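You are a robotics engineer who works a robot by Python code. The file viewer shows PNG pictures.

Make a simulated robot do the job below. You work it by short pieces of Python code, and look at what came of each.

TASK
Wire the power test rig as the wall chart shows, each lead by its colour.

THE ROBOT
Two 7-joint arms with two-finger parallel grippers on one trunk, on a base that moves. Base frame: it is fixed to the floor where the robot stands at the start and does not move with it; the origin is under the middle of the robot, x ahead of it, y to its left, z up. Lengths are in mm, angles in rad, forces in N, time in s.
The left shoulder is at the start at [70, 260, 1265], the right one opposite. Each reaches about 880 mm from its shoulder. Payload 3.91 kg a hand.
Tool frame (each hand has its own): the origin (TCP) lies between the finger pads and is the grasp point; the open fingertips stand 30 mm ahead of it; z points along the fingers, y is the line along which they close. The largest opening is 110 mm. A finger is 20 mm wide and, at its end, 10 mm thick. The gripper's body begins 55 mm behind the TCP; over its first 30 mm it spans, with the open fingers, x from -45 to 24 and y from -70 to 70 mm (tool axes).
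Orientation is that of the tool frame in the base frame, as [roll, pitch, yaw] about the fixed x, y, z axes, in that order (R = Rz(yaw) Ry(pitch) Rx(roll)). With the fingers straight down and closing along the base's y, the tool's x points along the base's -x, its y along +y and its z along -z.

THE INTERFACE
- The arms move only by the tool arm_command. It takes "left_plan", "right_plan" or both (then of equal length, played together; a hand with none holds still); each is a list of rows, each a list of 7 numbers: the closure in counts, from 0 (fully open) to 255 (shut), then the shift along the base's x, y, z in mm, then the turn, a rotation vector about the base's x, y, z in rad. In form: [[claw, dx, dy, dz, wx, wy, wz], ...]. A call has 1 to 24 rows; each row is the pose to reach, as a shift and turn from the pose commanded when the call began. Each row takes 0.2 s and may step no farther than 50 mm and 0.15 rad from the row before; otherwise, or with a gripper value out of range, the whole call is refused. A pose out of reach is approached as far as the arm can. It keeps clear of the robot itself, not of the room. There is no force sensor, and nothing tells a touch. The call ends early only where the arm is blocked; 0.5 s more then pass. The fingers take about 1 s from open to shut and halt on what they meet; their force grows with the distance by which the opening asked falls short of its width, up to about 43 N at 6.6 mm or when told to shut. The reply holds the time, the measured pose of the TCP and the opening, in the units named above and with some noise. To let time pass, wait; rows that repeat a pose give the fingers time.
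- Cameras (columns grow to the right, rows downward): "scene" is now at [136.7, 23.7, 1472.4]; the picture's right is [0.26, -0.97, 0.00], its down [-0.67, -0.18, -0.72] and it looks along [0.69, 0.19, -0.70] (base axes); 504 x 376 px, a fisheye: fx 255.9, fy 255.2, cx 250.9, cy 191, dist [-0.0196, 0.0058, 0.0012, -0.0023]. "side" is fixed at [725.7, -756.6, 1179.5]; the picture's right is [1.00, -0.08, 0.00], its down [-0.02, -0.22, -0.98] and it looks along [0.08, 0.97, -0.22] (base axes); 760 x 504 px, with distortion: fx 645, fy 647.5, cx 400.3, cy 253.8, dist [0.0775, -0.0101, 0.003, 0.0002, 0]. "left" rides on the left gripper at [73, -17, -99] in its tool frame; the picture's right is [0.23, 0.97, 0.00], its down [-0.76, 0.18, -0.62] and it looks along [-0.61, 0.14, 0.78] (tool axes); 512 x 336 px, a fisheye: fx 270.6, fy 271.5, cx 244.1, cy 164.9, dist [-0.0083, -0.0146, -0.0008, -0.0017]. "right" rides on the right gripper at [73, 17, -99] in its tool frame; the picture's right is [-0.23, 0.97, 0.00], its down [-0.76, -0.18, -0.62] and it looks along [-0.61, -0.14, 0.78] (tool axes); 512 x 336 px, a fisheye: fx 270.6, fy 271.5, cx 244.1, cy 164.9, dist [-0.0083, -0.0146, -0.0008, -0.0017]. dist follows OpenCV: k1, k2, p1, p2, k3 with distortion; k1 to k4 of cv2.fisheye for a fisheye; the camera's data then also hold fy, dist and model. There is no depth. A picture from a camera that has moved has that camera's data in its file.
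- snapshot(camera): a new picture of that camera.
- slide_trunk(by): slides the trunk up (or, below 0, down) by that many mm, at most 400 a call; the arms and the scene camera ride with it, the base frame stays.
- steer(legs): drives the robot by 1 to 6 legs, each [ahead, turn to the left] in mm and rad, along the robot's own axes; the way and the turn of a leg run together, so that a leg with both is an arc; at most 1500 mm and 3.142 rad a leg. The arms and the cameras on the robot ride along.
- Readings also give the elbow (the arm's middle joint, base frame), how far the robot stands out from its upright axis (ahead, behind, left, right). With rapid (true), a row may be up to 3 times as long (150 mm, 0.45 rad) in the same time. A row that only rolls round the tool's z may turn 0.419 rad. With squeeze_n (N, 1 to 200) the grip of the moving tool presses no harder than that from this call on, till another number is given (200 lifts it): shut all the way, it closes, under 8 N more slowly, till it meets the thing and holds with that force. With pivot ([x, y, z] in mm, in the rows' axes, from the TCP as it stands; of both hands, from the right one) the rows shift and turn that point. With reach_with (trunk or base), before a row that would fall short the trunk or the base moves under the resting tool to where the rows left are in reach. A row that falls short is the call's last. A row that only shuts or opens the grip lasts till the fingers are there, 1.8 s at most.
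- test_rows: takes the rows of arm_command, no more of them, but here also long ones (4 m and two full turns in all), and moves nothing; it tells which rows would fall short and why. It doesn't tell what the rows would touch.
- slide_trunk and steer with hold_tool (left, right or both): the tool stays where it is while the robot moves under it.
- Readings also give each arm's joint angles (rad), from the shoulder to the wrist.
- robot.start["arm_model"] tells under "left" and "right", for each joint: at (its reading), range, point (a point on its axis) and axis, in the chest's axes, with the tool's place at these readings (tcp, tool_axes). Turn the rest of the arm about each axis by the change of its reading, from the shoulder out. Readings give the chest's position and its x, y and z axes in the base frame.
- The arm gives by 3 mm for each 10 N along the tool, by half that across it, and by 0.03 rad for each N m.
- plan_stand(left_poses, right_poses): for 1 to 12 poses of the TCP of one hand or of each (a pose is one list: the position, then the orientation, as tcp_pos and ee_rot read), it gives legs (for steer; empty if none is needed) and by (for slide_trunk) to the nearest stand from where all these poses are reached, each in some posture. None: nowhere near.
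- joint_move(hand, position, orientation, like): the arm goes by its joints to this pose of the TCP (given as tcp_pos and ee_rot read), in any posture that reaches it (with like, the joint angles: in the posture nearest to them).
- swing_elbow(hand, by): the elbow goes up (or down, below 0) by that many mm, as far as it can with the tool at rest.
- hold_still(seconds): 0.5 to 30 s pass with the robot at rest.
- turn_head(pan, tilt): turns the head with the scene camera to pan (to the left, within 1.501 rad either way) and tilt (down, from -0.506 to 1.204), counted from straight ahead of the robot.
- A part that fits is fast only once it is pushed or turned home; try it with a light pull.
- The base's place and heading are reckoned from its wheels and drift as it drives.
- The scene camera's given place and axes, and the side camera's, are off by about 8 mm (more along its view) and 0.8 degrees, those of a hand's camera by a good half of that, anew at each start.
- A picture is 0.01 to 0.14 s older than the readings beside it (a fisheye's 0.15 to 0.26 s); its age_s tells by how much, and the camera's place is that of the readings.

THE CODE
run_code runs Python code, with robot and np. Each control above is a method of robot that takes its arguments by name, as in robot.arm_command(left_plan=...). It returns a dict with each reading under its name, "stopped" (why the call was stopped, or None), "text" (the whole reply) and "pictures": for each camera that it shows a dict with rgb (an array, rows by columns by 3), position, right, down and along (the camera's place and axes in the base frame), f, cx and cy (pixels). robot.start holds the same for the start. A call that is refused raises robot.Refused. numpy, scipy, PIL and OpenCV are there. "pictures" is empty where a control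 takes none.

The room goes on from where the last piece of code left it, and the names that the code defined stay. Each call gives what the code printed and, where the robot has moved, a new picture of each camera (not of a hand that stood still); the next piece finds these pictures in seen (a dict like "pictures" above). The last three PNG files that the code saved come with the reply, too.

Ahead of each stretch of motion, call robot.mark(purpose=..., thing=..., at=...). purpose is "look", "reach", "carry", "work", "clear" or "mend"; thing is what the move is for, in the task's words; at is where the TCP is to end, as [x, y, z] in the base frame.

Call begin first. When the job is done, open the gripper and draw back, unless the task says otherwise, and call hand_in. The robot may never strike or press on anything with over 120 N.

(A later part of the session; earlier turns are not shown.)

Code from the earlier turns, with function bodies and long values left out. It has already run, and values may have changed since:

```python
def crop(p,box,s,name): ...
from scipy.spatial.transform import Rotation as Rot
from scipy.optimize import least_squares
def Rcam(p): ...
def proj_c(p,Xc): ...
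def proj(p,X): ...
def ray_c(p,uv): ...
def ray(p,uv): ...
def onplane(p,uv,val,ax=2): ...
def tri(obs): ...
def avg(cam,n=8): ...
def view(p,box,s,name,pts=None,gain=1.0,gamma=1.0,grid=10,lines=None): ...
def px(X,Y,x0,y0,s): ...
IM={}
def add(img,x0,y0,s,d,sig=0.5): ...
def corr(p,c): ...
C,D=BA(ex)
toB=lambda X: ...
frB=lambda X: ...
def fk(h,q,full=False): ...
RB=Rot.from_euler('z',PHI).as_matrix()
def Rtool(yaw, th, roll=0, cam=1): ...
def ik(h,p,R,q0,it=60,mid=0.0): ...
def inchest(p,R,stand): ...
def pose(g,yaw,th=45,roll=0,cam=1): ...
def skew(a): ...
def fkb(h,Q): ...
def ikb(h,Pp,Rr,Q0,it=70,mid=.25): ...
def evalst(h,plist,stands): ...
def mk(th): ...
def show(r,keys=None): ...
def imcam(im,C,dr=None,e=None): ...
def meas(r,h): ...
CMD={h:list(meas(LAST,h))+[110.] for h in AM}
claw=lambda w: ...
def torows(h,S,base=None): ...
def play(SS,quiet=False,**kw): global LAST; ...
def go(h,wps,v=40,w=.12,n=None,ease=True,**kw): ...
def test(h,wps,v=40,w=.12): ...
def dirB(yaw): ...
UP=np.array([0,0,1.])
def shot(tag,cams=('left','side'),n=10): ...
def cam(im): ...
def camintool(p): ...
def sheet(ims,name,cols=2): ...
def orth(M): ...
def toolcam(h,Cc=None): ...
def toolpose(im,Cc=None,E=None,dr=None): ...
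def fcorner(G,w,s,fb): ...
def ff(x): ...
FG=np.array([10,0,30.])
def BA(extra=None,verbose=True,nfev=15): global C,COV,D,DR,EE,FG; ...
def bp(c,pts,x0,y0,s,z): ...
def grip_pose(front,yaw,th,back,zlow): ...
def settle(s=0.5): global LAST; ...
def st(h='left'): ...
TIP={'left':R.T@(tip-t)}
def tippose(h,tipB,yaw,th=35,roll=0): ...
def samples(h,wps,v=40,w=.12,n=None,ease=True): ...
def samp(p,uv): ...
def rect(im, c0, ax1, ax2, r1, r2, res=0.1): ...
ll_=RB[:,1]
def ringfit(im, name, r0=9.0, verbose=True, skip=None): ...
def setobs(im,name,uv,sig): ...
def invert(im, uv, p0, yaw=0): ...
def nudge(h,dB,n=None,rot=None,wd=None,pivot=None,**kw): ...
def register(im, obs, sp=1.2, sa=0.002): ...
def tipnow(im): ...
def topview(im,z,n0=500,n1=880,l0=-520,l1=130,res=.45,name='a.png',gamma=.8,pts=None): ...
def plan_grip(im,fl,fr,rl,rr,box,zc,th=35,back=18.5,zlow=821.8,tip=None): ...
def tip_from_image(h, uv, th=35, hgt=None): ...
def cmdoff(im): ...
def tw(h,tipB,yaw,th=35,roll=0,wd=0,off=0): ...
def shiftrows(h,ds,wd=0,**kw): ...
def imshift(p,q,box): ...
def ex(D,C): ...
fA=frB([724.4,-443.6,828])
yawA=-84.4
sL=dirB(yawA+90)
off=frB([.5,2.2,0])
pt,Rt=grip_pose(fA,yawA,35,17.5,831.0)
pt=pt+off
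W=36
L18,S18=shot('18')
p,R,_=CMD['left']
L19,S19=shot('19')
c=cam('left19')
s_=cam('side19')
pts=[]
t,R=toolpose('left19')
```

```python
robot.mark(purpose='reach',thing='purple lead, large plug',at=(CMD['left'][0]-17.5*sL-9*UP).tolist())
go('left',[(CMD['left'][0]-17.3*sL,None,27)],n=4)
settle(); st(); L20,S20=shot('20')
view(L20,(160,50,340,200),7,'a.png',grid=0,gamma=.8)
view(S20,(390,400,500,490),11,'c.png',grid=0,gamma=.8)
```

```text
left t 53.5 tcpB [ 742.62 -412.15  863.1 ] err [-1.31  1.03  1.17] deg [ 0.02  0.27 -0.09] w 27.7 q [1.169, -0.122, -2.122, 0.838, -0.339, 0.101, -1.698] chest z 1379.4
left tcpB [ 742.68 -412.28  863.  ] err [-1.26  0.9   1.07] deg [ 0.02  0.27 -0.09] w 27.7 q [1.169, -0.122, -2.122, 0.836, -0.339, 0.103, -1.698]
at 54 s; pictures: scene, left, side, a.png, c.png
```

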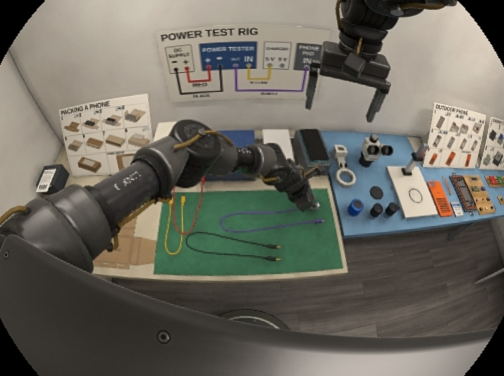

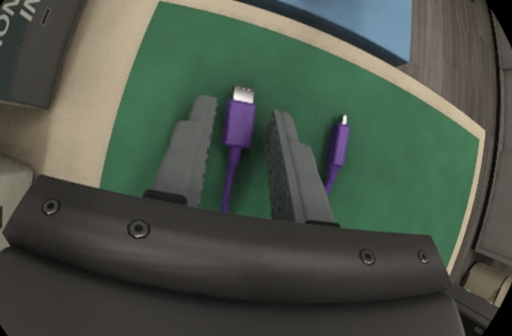

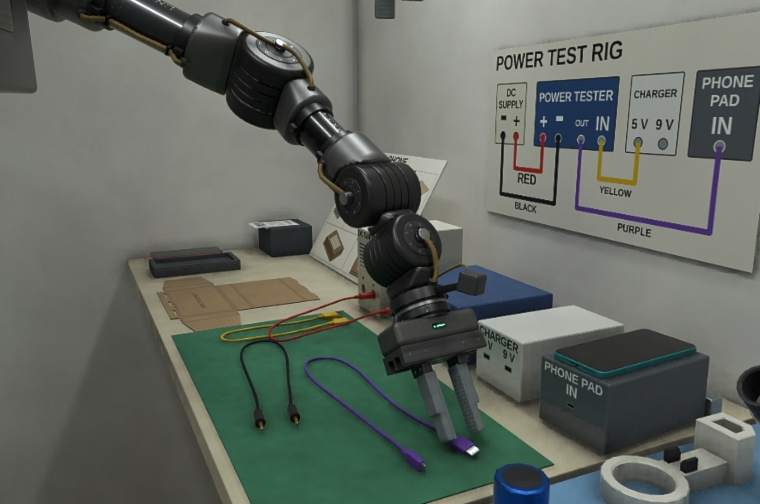

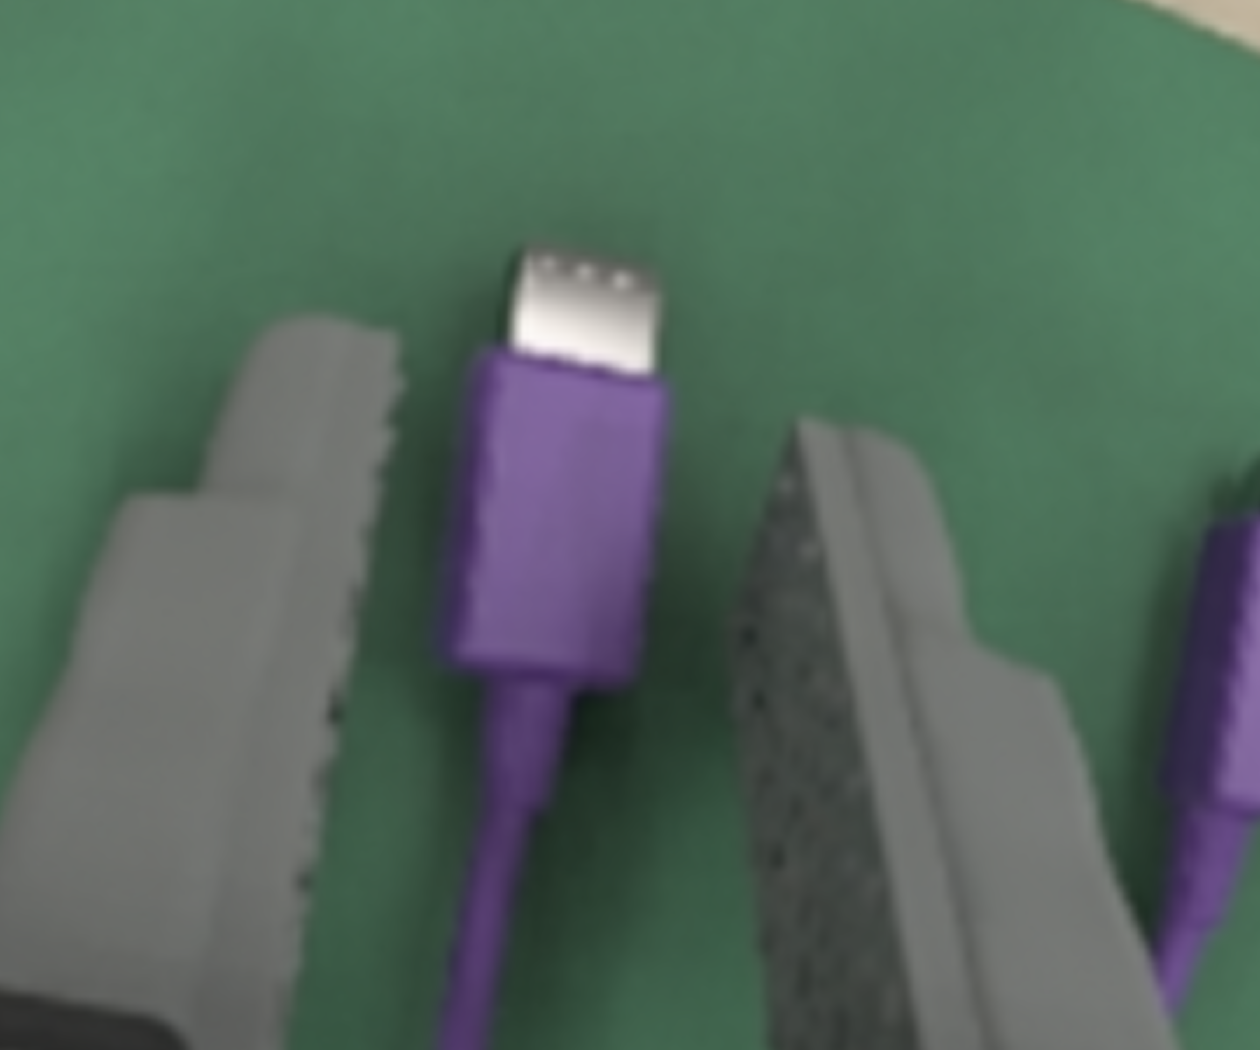

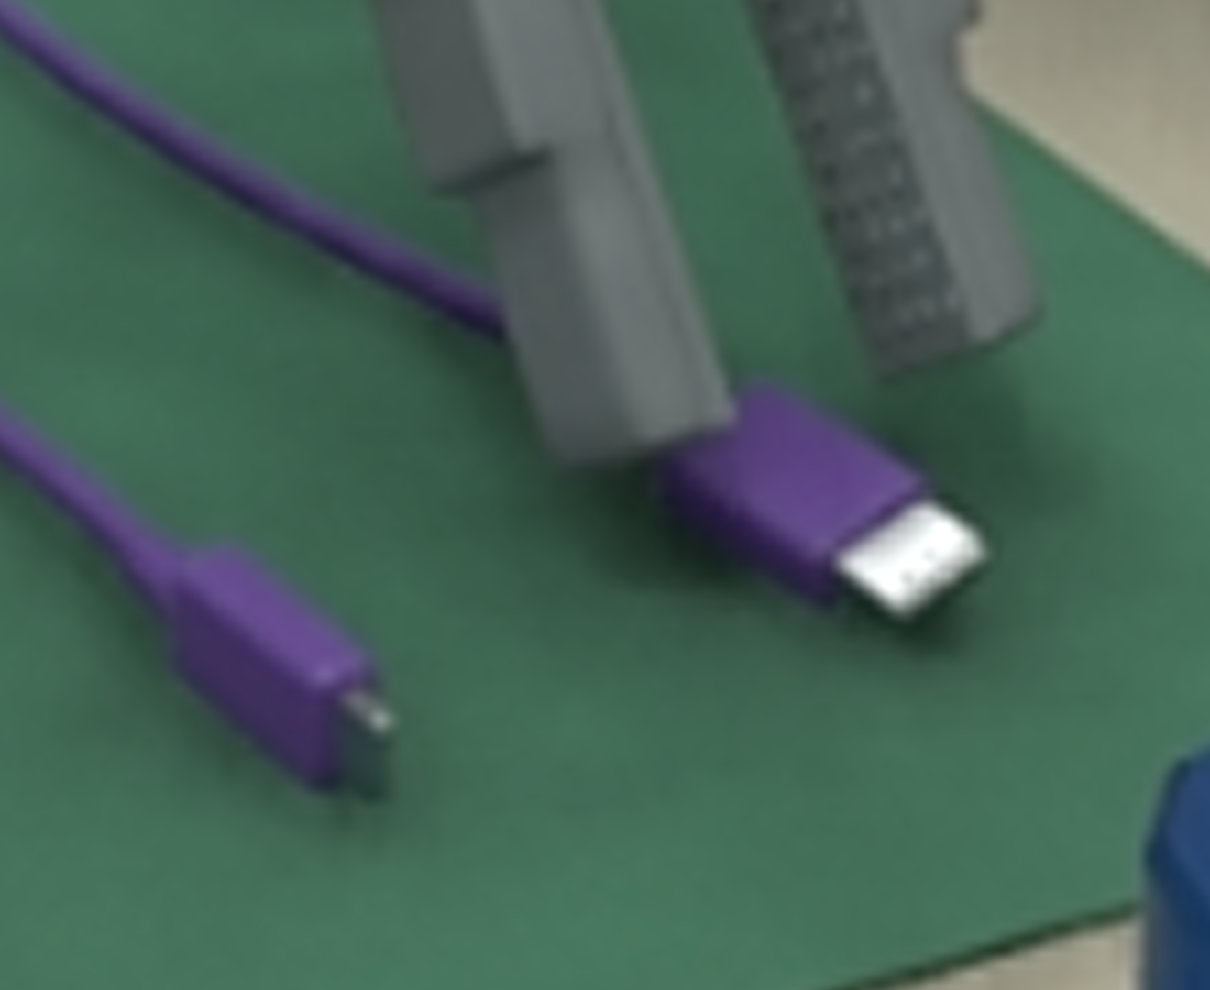

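```python
def Rplug(yaw,pitch,roll): return RB@Rot.from_euler('ZYX',[yaw,-pitch,roll],degrees=True).as_matrix()  # pitch>0: tip up, roll>0: left side up
USB={'A':dict(W=15.8,T=8.2,L=24.6,w=12,t=4.5,l=9.0,c=1.0,cl=2.0),'C':dict(W=12.2,T=7.5,L=24.6,w=8.3,t=2.5,l=6.5,c=.6,cl=1.3)}
def usb_edges(kind):
    m=USB[kind]; E=[]
    def ring(x,w,t): return [np.array([x,a*w/2,b*t/2]) for a,b in((1,1),(-1,1),(-1,-1),(1,-1))]
    def tube(r1,r2):
        for i in range(4): E.append((r1[i],r2[i])); E.append((r1[i],r1[(i+1)%4])); E.append((r2[i],r2[(i+1)%4]))
    tube(ring(-m['L'],m['W'],m['T']),ring(0,m['W'],m['T'])); tube(ring(0,m['w'],m['t']),ring(m['l']-m['cl'],m['w'],m['t'])); tube(ring(m['l']-m['cl'],m['w'],m['t']),ring(m['l'],m['w']-m['c'],m['t']-2*m['c']))
    return E
def wire(c,kind,o,R): return [proj(c,[o+R@a,o+R@b]) for a,b in usb_edges(kind)]
def fitplug(obs,x0,sig=None):
    def f(x):
        R=Rplug(*x[3:]); o=frB(x[:3]); r=[]
        for im,box,P_,XY,s in obs: r+=list((proj(cam(im),o+R@np.array(P_,float))[0]-px(*XY,*box))/s)
        if sig is not None: r+=list((x-x0)/np.array(sig))
        return np.array(r)
    s=least_squares(f,np.array(x0,float),loss='soft_l1'); cov=np.linalg.inv(s.jac.T@s.jac)
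    print('plug',s.x,'+-',np.sqrt(np.diag(cov)),'\n res',s.fun[:2*len(obs)].round(1)); return s.x
hb=(160,50,7); sb=(390,400,11)
obs=[('left20',hb,(0,6,2.25),(510,352),.4),('left20',hb,(0,-6,2.25),(653,375),.4),('left20',hb,(9,5.5,1.25),(527,246),.5),('left20',hb,(9,-5.5,1.25),(657,268),.5),
     ('left20',hb,(0,-7.7,3.9),(668,383),.6),('left20',hb,(-24.6,-7.7,3.9),(636,685),.6),('left20',hb,(-24.6,7.7,3.9),(458,660),.8),
     ('side20',sb,(0,6,2.25),(925,499),.3),('side20',sb,(0,-6,2.25),(835,563),.3),('side20',sb,(9,5.5,1.25),(986,552),.4),('side20',sb,(9,-5.5,1.25),(903,617),.4),
     ('side20',sb,(-24.6,7.7,3.9),(765,379),.4),('side20',sb,(0,7.7,3.9),(927,484),.4),('side20',sb,(0,-7.7,-3.9),(833,608),.4),('side20',sb,(-24.6,-7.7,-3.9),(667,503),.5)]
x=fitplug(obs,[746,-444,826,-84,0,15]); o=frB(x[:3]); Rp=Rplug(*x[3:])
print('lowest corners',[ (o+Rp@np.array([a,-7.9,-4.1]))[2] for a in (0,-24.6)])
view(L20,(205,70,285,180),10,'a.png',grid=0,gamma=.8,lines=wire(cam('left20'),'A',o,Rp))
view(S20,(435,425,490,465),22,'c.png',grid=0,gamma=.7,lines=wire(cam('side20'),'A',o,Rp))
t,R=toolpose('left20'); print(toB(t),toB(CMD['left'][0]),toB(L20['tcp'][0]))
```

```text
plug [ 746.85 -442.39  826.97  -80.97    0.09   12.79] +- [0.13 0.13 0.21 0.55 1.15 1.72] 
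 res [ 0.2 -0.3 -1.   0.9  0.  -0.2 -1.1  1.   2.3 -1.   0.9 -0.7 -0.3 -0.3 -0.2  0.6 -0.5 -0.2 -0.1 -0.1 -0.3 -1.9  0.8 -0.6  1.8 -1.3 -0.7  3.8 -0.3
  2.7]
lowest corners [np.float64(821.2238841569308), np.float64(821.1854916468445)]
[ 743.66 -414.77  862.11] [ 743.94 -413.18  861.93] [ 742.68 -412.28  863.  ]
at 54 s; pictures: a.png, c.png
```

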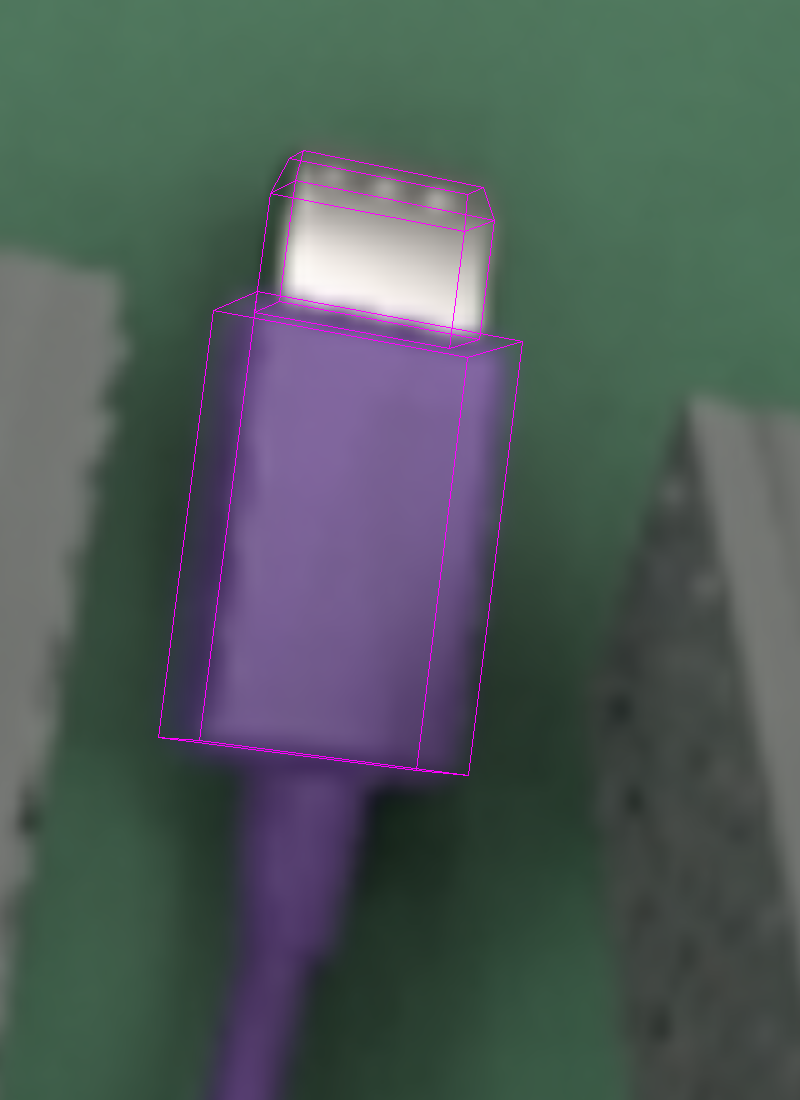

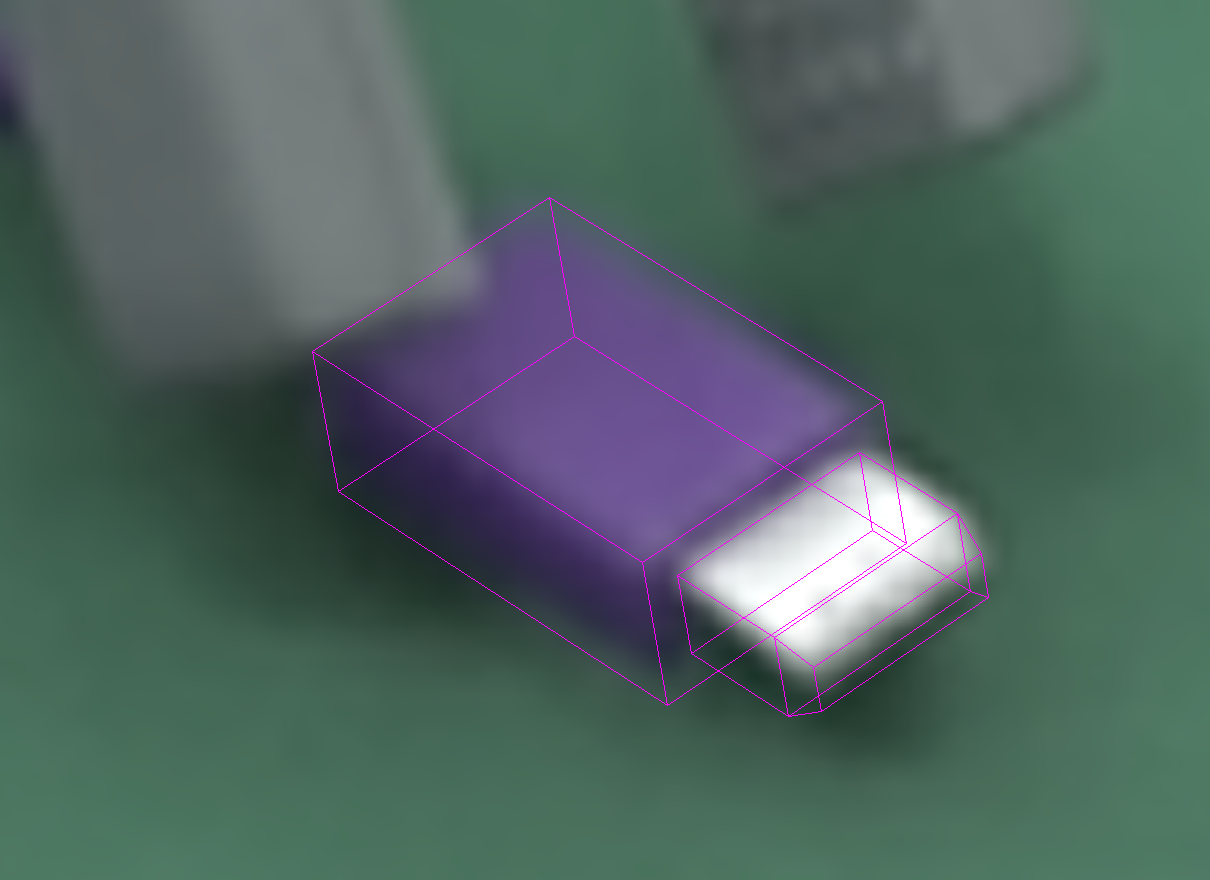

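```python
USB['A'].update(W=15.4,T=8.0)
def grip_on(o,yaw,roll,th,back,depth):
    R=Rtool(yaw,th,roll); Rp=Rplug(yaw,0,roll); K=o+Rp@np.array([-back,0,-depth])
    return K-R@np.array([-FG[0],0,FG[2]]),R
pg,Rg=grip_on(o,-81.2,11,35,19.3,2.6)
off=CMD['left'][0]-t; off[2]=-.5; pg=pg+off; print(toB(pg-CMD['left'][0]))
robot.mark(purpose='reach',thing='purple lead, large plug',at=pg.tolist())
go('left',[(pg+5*UP,Rg,23),(pg,Rg,22.5)],n=4); st()
play({'left':[(pg,Rg,0)]}); settle(); st()
L21,S21=shot('21')
t,R=toolpose('left21'); print(toB(t))
view(L21,(205,60,295,170),10,'a.png',grid=0,gamma=.8,lines=wire(cam('left21'),'A',o,Rp))
view(S21,(435,420,495,465),20,'c.png',grid=0,gamma=.7,lines=wire(cam('side21'),'A',o,Rp))
```

```text
[-6.16 -0.71 -9.12]
left t 55.2 tcpB [ 736.52 -414.41  855.4 ] err [-1.26 -0.52  2.6 ] deg [-0.34  0.01  0.08] w 22.7 q [1.159, -0.12, -2.159, 0.967, -0.283, -0.209, -1.71] chest z 1377.8
left tcpB [ 736.52 -414.41  855.4 ] err [-1.26 -0.52  2.6 ] deg [-0.34  0.01  0.08] w 22.7 q [1.159, -0.12, -2.159, 0.967, -0.283, -0.209, -1.71]
left t 55.8 tcpB [ 735.18 -415.05  854.8 ] err [-2.6  -1.16  2.  ] deg [-0.46  0.1  -0.1 ] w 14.7 q [1.157, -0.119, -2.159, 0.972, -0.279, -0.213, -1.71] chest z 1377.7
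left tcpB [ 735.36 -415.12  854.8 ] err [-2.42 -1.24  2.  ] deg [-0.46  0.1  -0.1 ] w 14.7 q [1.157, -0.119, -2.159, 0.972, -0.279, -0.211, -1.712]
[ 736.35 -414.8   855.12]
at 56 s; pictures: scene, left, side, a.png, c.png
```

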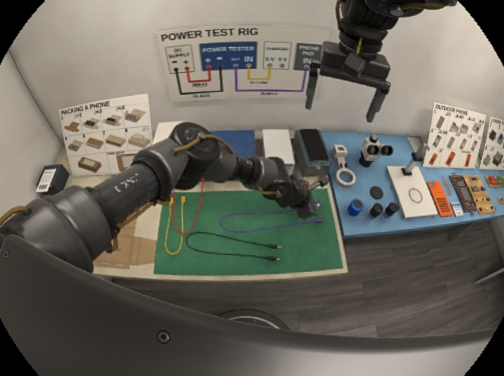

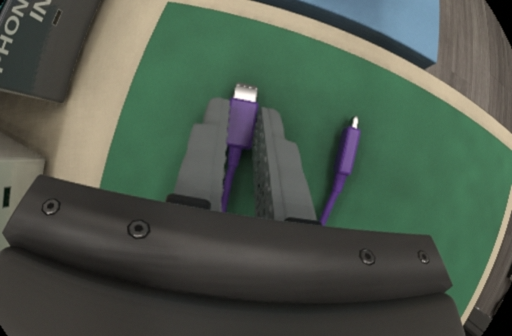

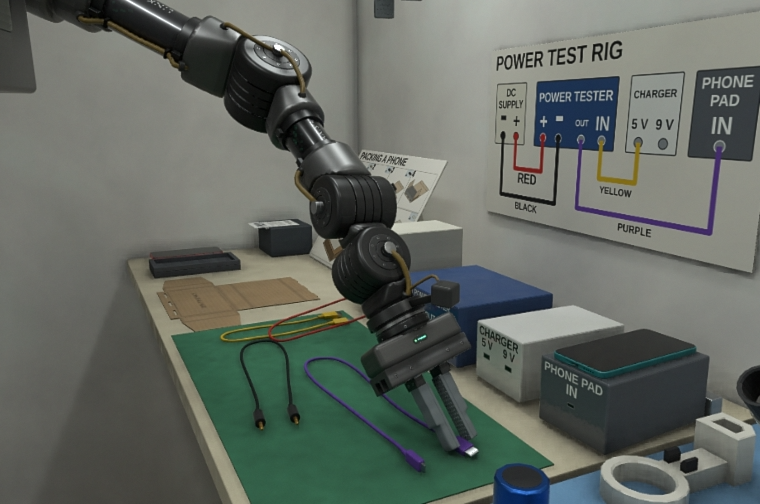

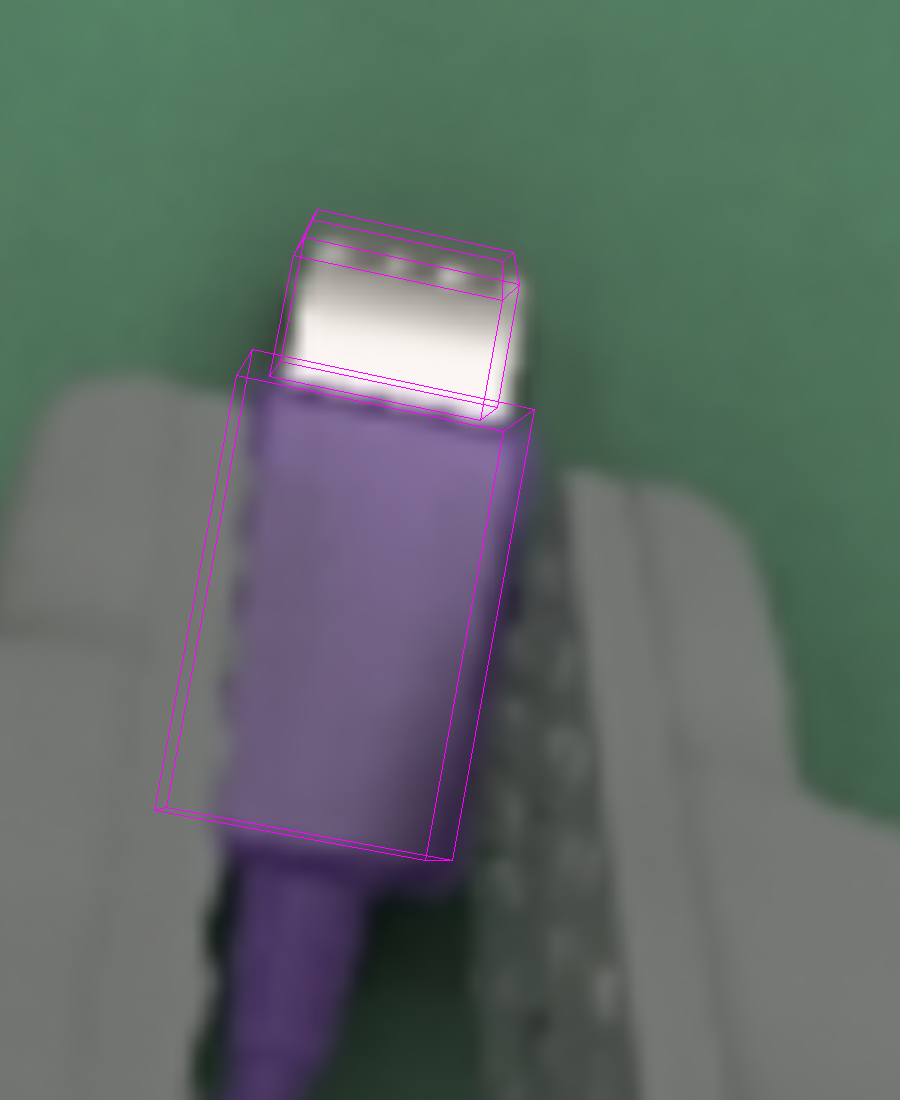

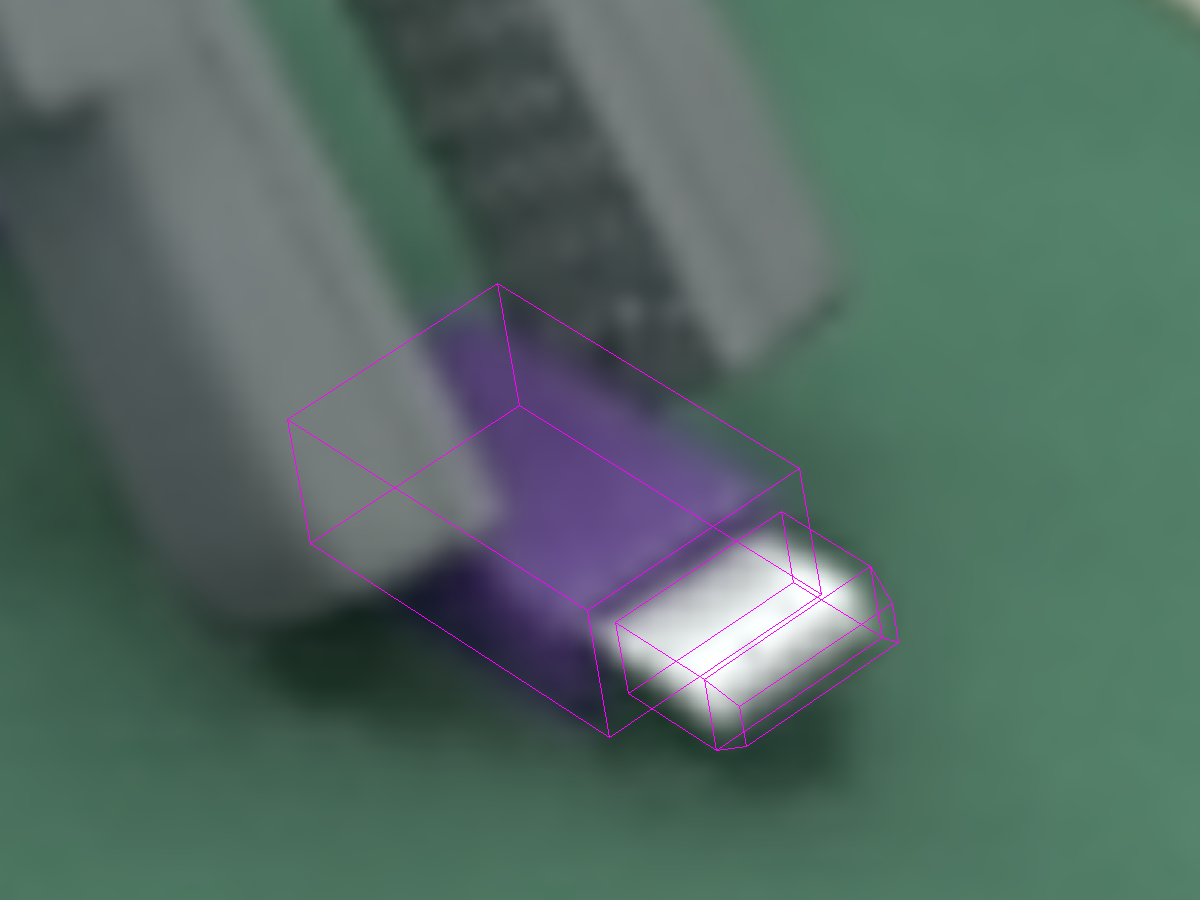

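```python
names=['mFR','V9','PAD']; XD=np.array([D[n] for n in names]); U=proj(cam('left21'),XD); print(U)
ims=[]
for u in U:
    x0,y0=int(u[0])-12,int(u[1])-14; print(x0,y0); ims.append(view(L21,(x0,y0,x0+24,y0+28),18,None,pts=[u],grid=0,gamma=.6))
sheet(ims,'b.png',3)
view(L21,(220,72,275,117),22,'a.png',grid=0,gamma=.8)
view(S21,(445,432,490,465),26,'c.png',grid=0,gamma=.7)
```

```text
[[169.92   1.08]
 [  8.55 195.16]
 [ 59.43  16.25]]
157 -13
-4 181
47 2
at 56 s; pictures: b.png, a.png, c.png
```

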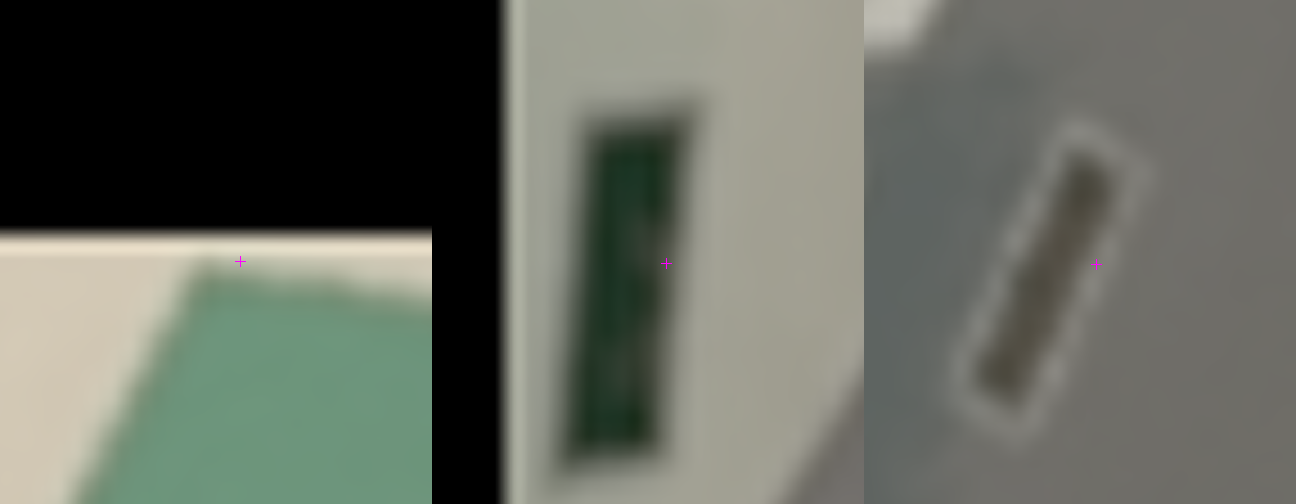

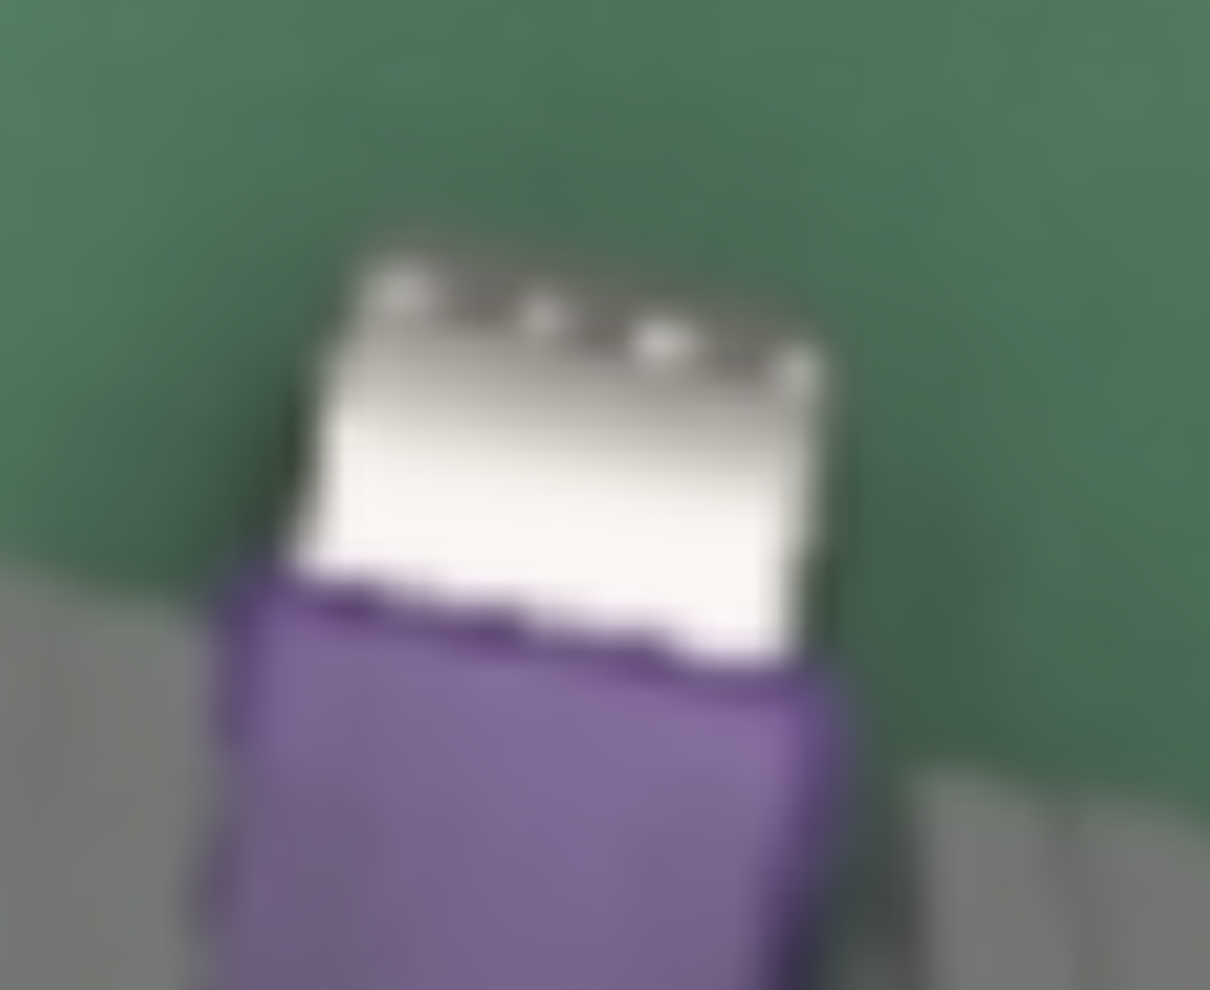

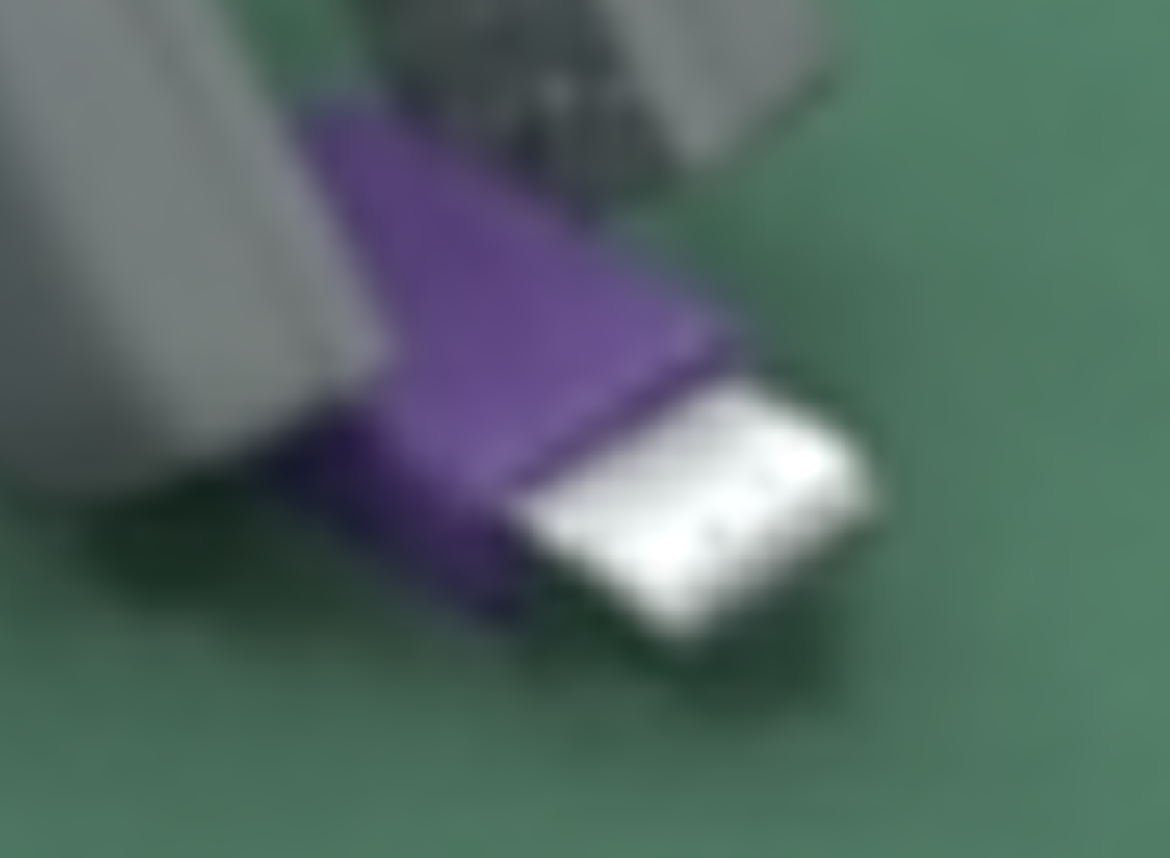

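```python
PLUG={}
def plug_in_tool(x,th):
    Rt=Rtool(0,th); return Rt.T@frB(x[:3]),Rt.T@Rplug(*x[3:6])
def solve_hand(h,th,x0,sig,ims,mapobs,plugobs,fingobs=(),sp=1.0,sa=.002,verbose=True):
    def f(v,full=False):
        E={im:v[6+6*i:12+6*i] for i,im in enumerate(ims)}; ot,Rt=plug_in_tool(v[:6],th); r=[]
        TP={im:toolpose(im,None,E) for im in ims}; sdc=cam('side1')
        cm=lambda im: sdc if im.startswith('side') else (imcam(im,C,DR,E[im]) if im in E else cam(im))
        tag=lambda im: h+im[len(IM[im][0]):]
        for im,n,uv,s in mapobs: r+=list((proj(cm(im),D[n] if isinstance(n,str) else n)[0]-uv)/s)
        for im,P_,uv,s in plugobs:
            t,R=TP[tag(im)]; r+=list((proj(cm(im),t+R@(ot+Rt@np.array(P_,float)))[0]-uv)/s)
        for im,s_,fb,uv,s in fingobs:
            t,R=TP[tag(im)]; r+=list((proj(cm(im),t+R@fcorner(FG,IM[tag(im)][1]['w'],s_,fb))[0]-uv)/s)
        n=len(r); r+=list((v[:6]-x0)/np.array(sig))
        for im in ims:
            r+=list(E[im]/[sp,sp,sp,sa,sa,sa]); t,R=TP[im]; r+=list((t-IM[im][1]['tcp'][0])/1.3)
        return (np.array(r[:n]),E) if full else np.array(r)
    x0=np.array(x0,float); s=least_squares(f,np.r_[x0,np.zeros(6*len(ims))],x_scale='jac',loss='soft_l1',f_scale=1.5); r,E=f(s.x,True); EE.update(E)
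    sg=np.sqrt(np.diag(np.linalg.inv(s.jac.T@s.jac)))
    PLUG[h]=dict(x=s.x[:6],th=th,sig=sg[:6])
    if verbose: print('in hand',s.x[:6],'+-',sg[:6],'\n res',r.round(1)); [print(' ',im,E[im][:3],np.degrees(E[im][3:])) for im in ims]
    return s.x[:6]
def plugworld(im):
    h=IM[im][0]; t,R=toolpose(im); ot,Rt=plug_in_tool(PLUG[h]['x'],PLUG[h]['th']); return t+R@ot,R@Rt
def ypr(R): a=Rot.from_matrix(RB.T@R).as_euler('ZYX',degrees=True); return np.array([a[0],-a[1],a[2]])
hb=(220,72,22); sb=(445,432,26)
MO=[('left21','mFR',px(197,262,157,-13,18),.3),('left21','V9',px(630-432,287,-4,181,18),.15),('left21','PAD',px(1046-864,280,47,2,18),.15)]
PO=[('left21',(0,6,2.25),px(290,572,*hb),.35),('left21',(0,-6,2.25),px(795,672,*hb),.35),('left21',(9,5.5,1.25),px(378,232,*hb),.4),('left21',(9,-5.5,1.25),px(835,325,*hb),.4),
    ('left21',(-24.6,-7.2,3.6),px(450,878,205,60,10),.7),
    ('side21',(0,6,2.25),px(738,368,*sb),.3),('side21',(0,-6,2.25),px(505,510,*sb),.3),('side21',(9,5.5,1.25),px(890,505,*sb),.4),('side21',(9,-5.5,1.25),px(682,648,*sb),.4),
    ('side21',(0,7.2,3.6),px(738,325,*sb),.4),('side21',(-24.6,7.2,3.6),px(345,90,*sb),.5)]
FO=[('side21',-1,1,px(700,172,*sb),.35),('side21',1,1,px(405,362,*sb),.35)]
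x=solve_hand('left',35,[28,0,-28,0,0,0],[5,.3,5,.7,3,3],['left21'],MO,PO,FO)
o,Rp=plugworld('left21'); print(toB(o),ypr(Rp)); print('finger apex in level frame',toB(Rtool(0,35)@fcorner(FG,0,0,-1)),'front',toB(Rtool(0,35)@fcorner(FG,0,0,1)))
view(L21,(220,72,275,117),22,'a.png',grid=0,gamma=.8,lines=wire(cam('left21'),'A',o,Rp))
view(S21,(445,432,490,465),26,'c.png',grid=0,gamma=.7,lines=wire(cam('side21'),'A',o,Rp))
```

```text
in hand [ 27.64   0.2  -27.73   0.23  -1.12   0.1 ] +- [0.11 0.12 0.28 0.42 1.21 1.62] 
 res [ 0.8  0.6 -0.3  0.6  0.3 -0.2  1.6 -0.3 -1.2 -0.3  0.9  0.1 -1.5  0.   0.3  0.3 -1.3  1.   0.8  0.3 -1.8 -0.7 -1.  -2.1  0.8  0.9  0.5 -0.5 -0.8
  0.1 -0.9 -0.7]
  left21 [ 1.25 -1.12  1.26] [-0.06 -0.03 -0.04]
[ 745.2  -442.67  826.67] [-80.8   -0.84  10.96]
finger apex in level frame [  8.73  -0.   -29.43] front [ 24.67  -0.   -18.27]
at 56 s; pictures: a.png, c.png
```

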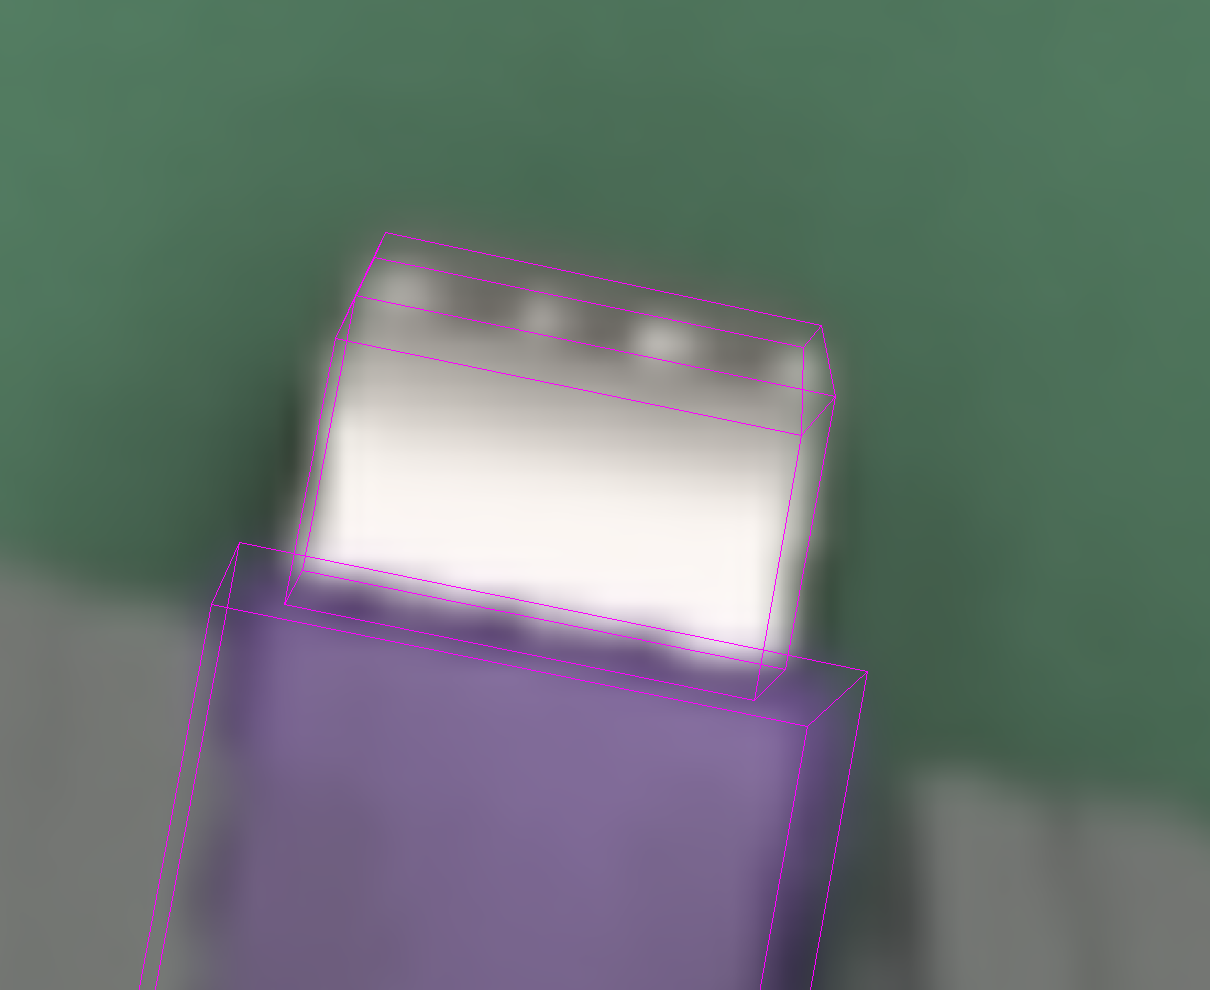

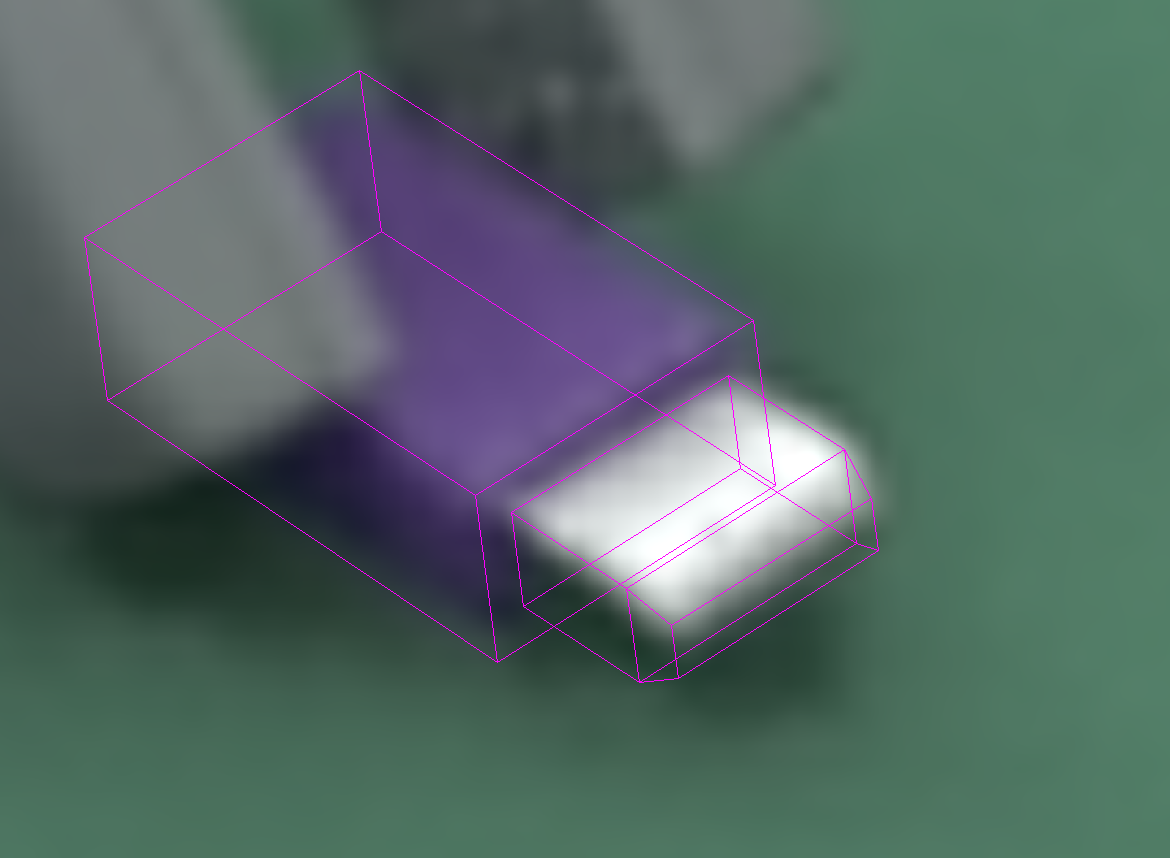

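```python
def plugcmd(h,tipB,yaw=0,pitch=0,roll=0,L=9.0,wd=0,off=0):
    ot,Rt=plug_in_tool(PLUG[h]['x'],PLUG[h]['th']); R=Rplug(yaw,pitch,roll)@Rt.T; TIP[h]=ot+Rt@np.array([L,0,0])
    return (frB(tipB)-R@TIP[h]+off,R,wd)
PLUG['left']['x']=np.array([27.64,.2,-27.75,.1,-.6,0])
out=toB(D['OUT']); off=frB([.8,.3,0])
wps=[(CMD['left'][0]+28*UP,None,0),plugcmd('left',[795,-385,900],-45),plugcmd('left',[818,-250,895],-12),plugcmd('left',out+[-30,-3,3],0,off=off),plugcmd('left',out+[-8,0,0],0,off=off)]
test('left',wps)
robot.mark(purpose='carry',thing='purple lead, large plug, to power tester OUT',at=plugcmd('left',out+[9,0,0])[0].tolist())
go('left',wps,v=28,w=.11); settle(); st()
L22,S22=shot('22')
o,Rp=plugworld('left22'); print(toB(o+9*Rp[:,0])-out,ypr(Rp))
def slot(c,name,kind,X=None):
    w,t_=(12.6,5.1) if kind=='A' else (8.9,3.1); X=D[name] if X is None else X
    return [proj(c,[X+a*w/2*ll_+b*t_/2*UP for a,b in((1,1),(-1,1),(-1,-1),(1,-1),(1,1))])]
c=cam('left22'); view(L22,(150,25,350,125),7.5,'a.png',grid=0,gamma=.7,pts=proj(c,[D[n] for n in ['Tm','OUT','TIN']]))
view(S22,(395,305,455,345),22,'c.png',grid=0,gamma=.7,gain=1.3)
```

```text
16 every row is in reach
left t 60.4 tcpB [ 811.14 -157.45  887.9 ] err [-1.51 -0.17  1.63] deg [-0.17 -0.09 -0.28] w 14.7 q [1.07, 0.351, -1.707, 1.44, -0.862, -0.998, -0.524] chest z 1377.5
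left tcpB [ 811.3  -157.84  887.8 ] err [-1.35 -0.56  1.53] deg [-0.08 -0.1  -0.21] w 14.7 q [1.07, 0.349, -1.707, 1.438, -0.862, -0.998, -0.525]
[-7.09 -1.68  0.52] [-0.15  0.08 -0.1 ]
at 61 s; pictures: scene, left, side, a.png, c.png
```

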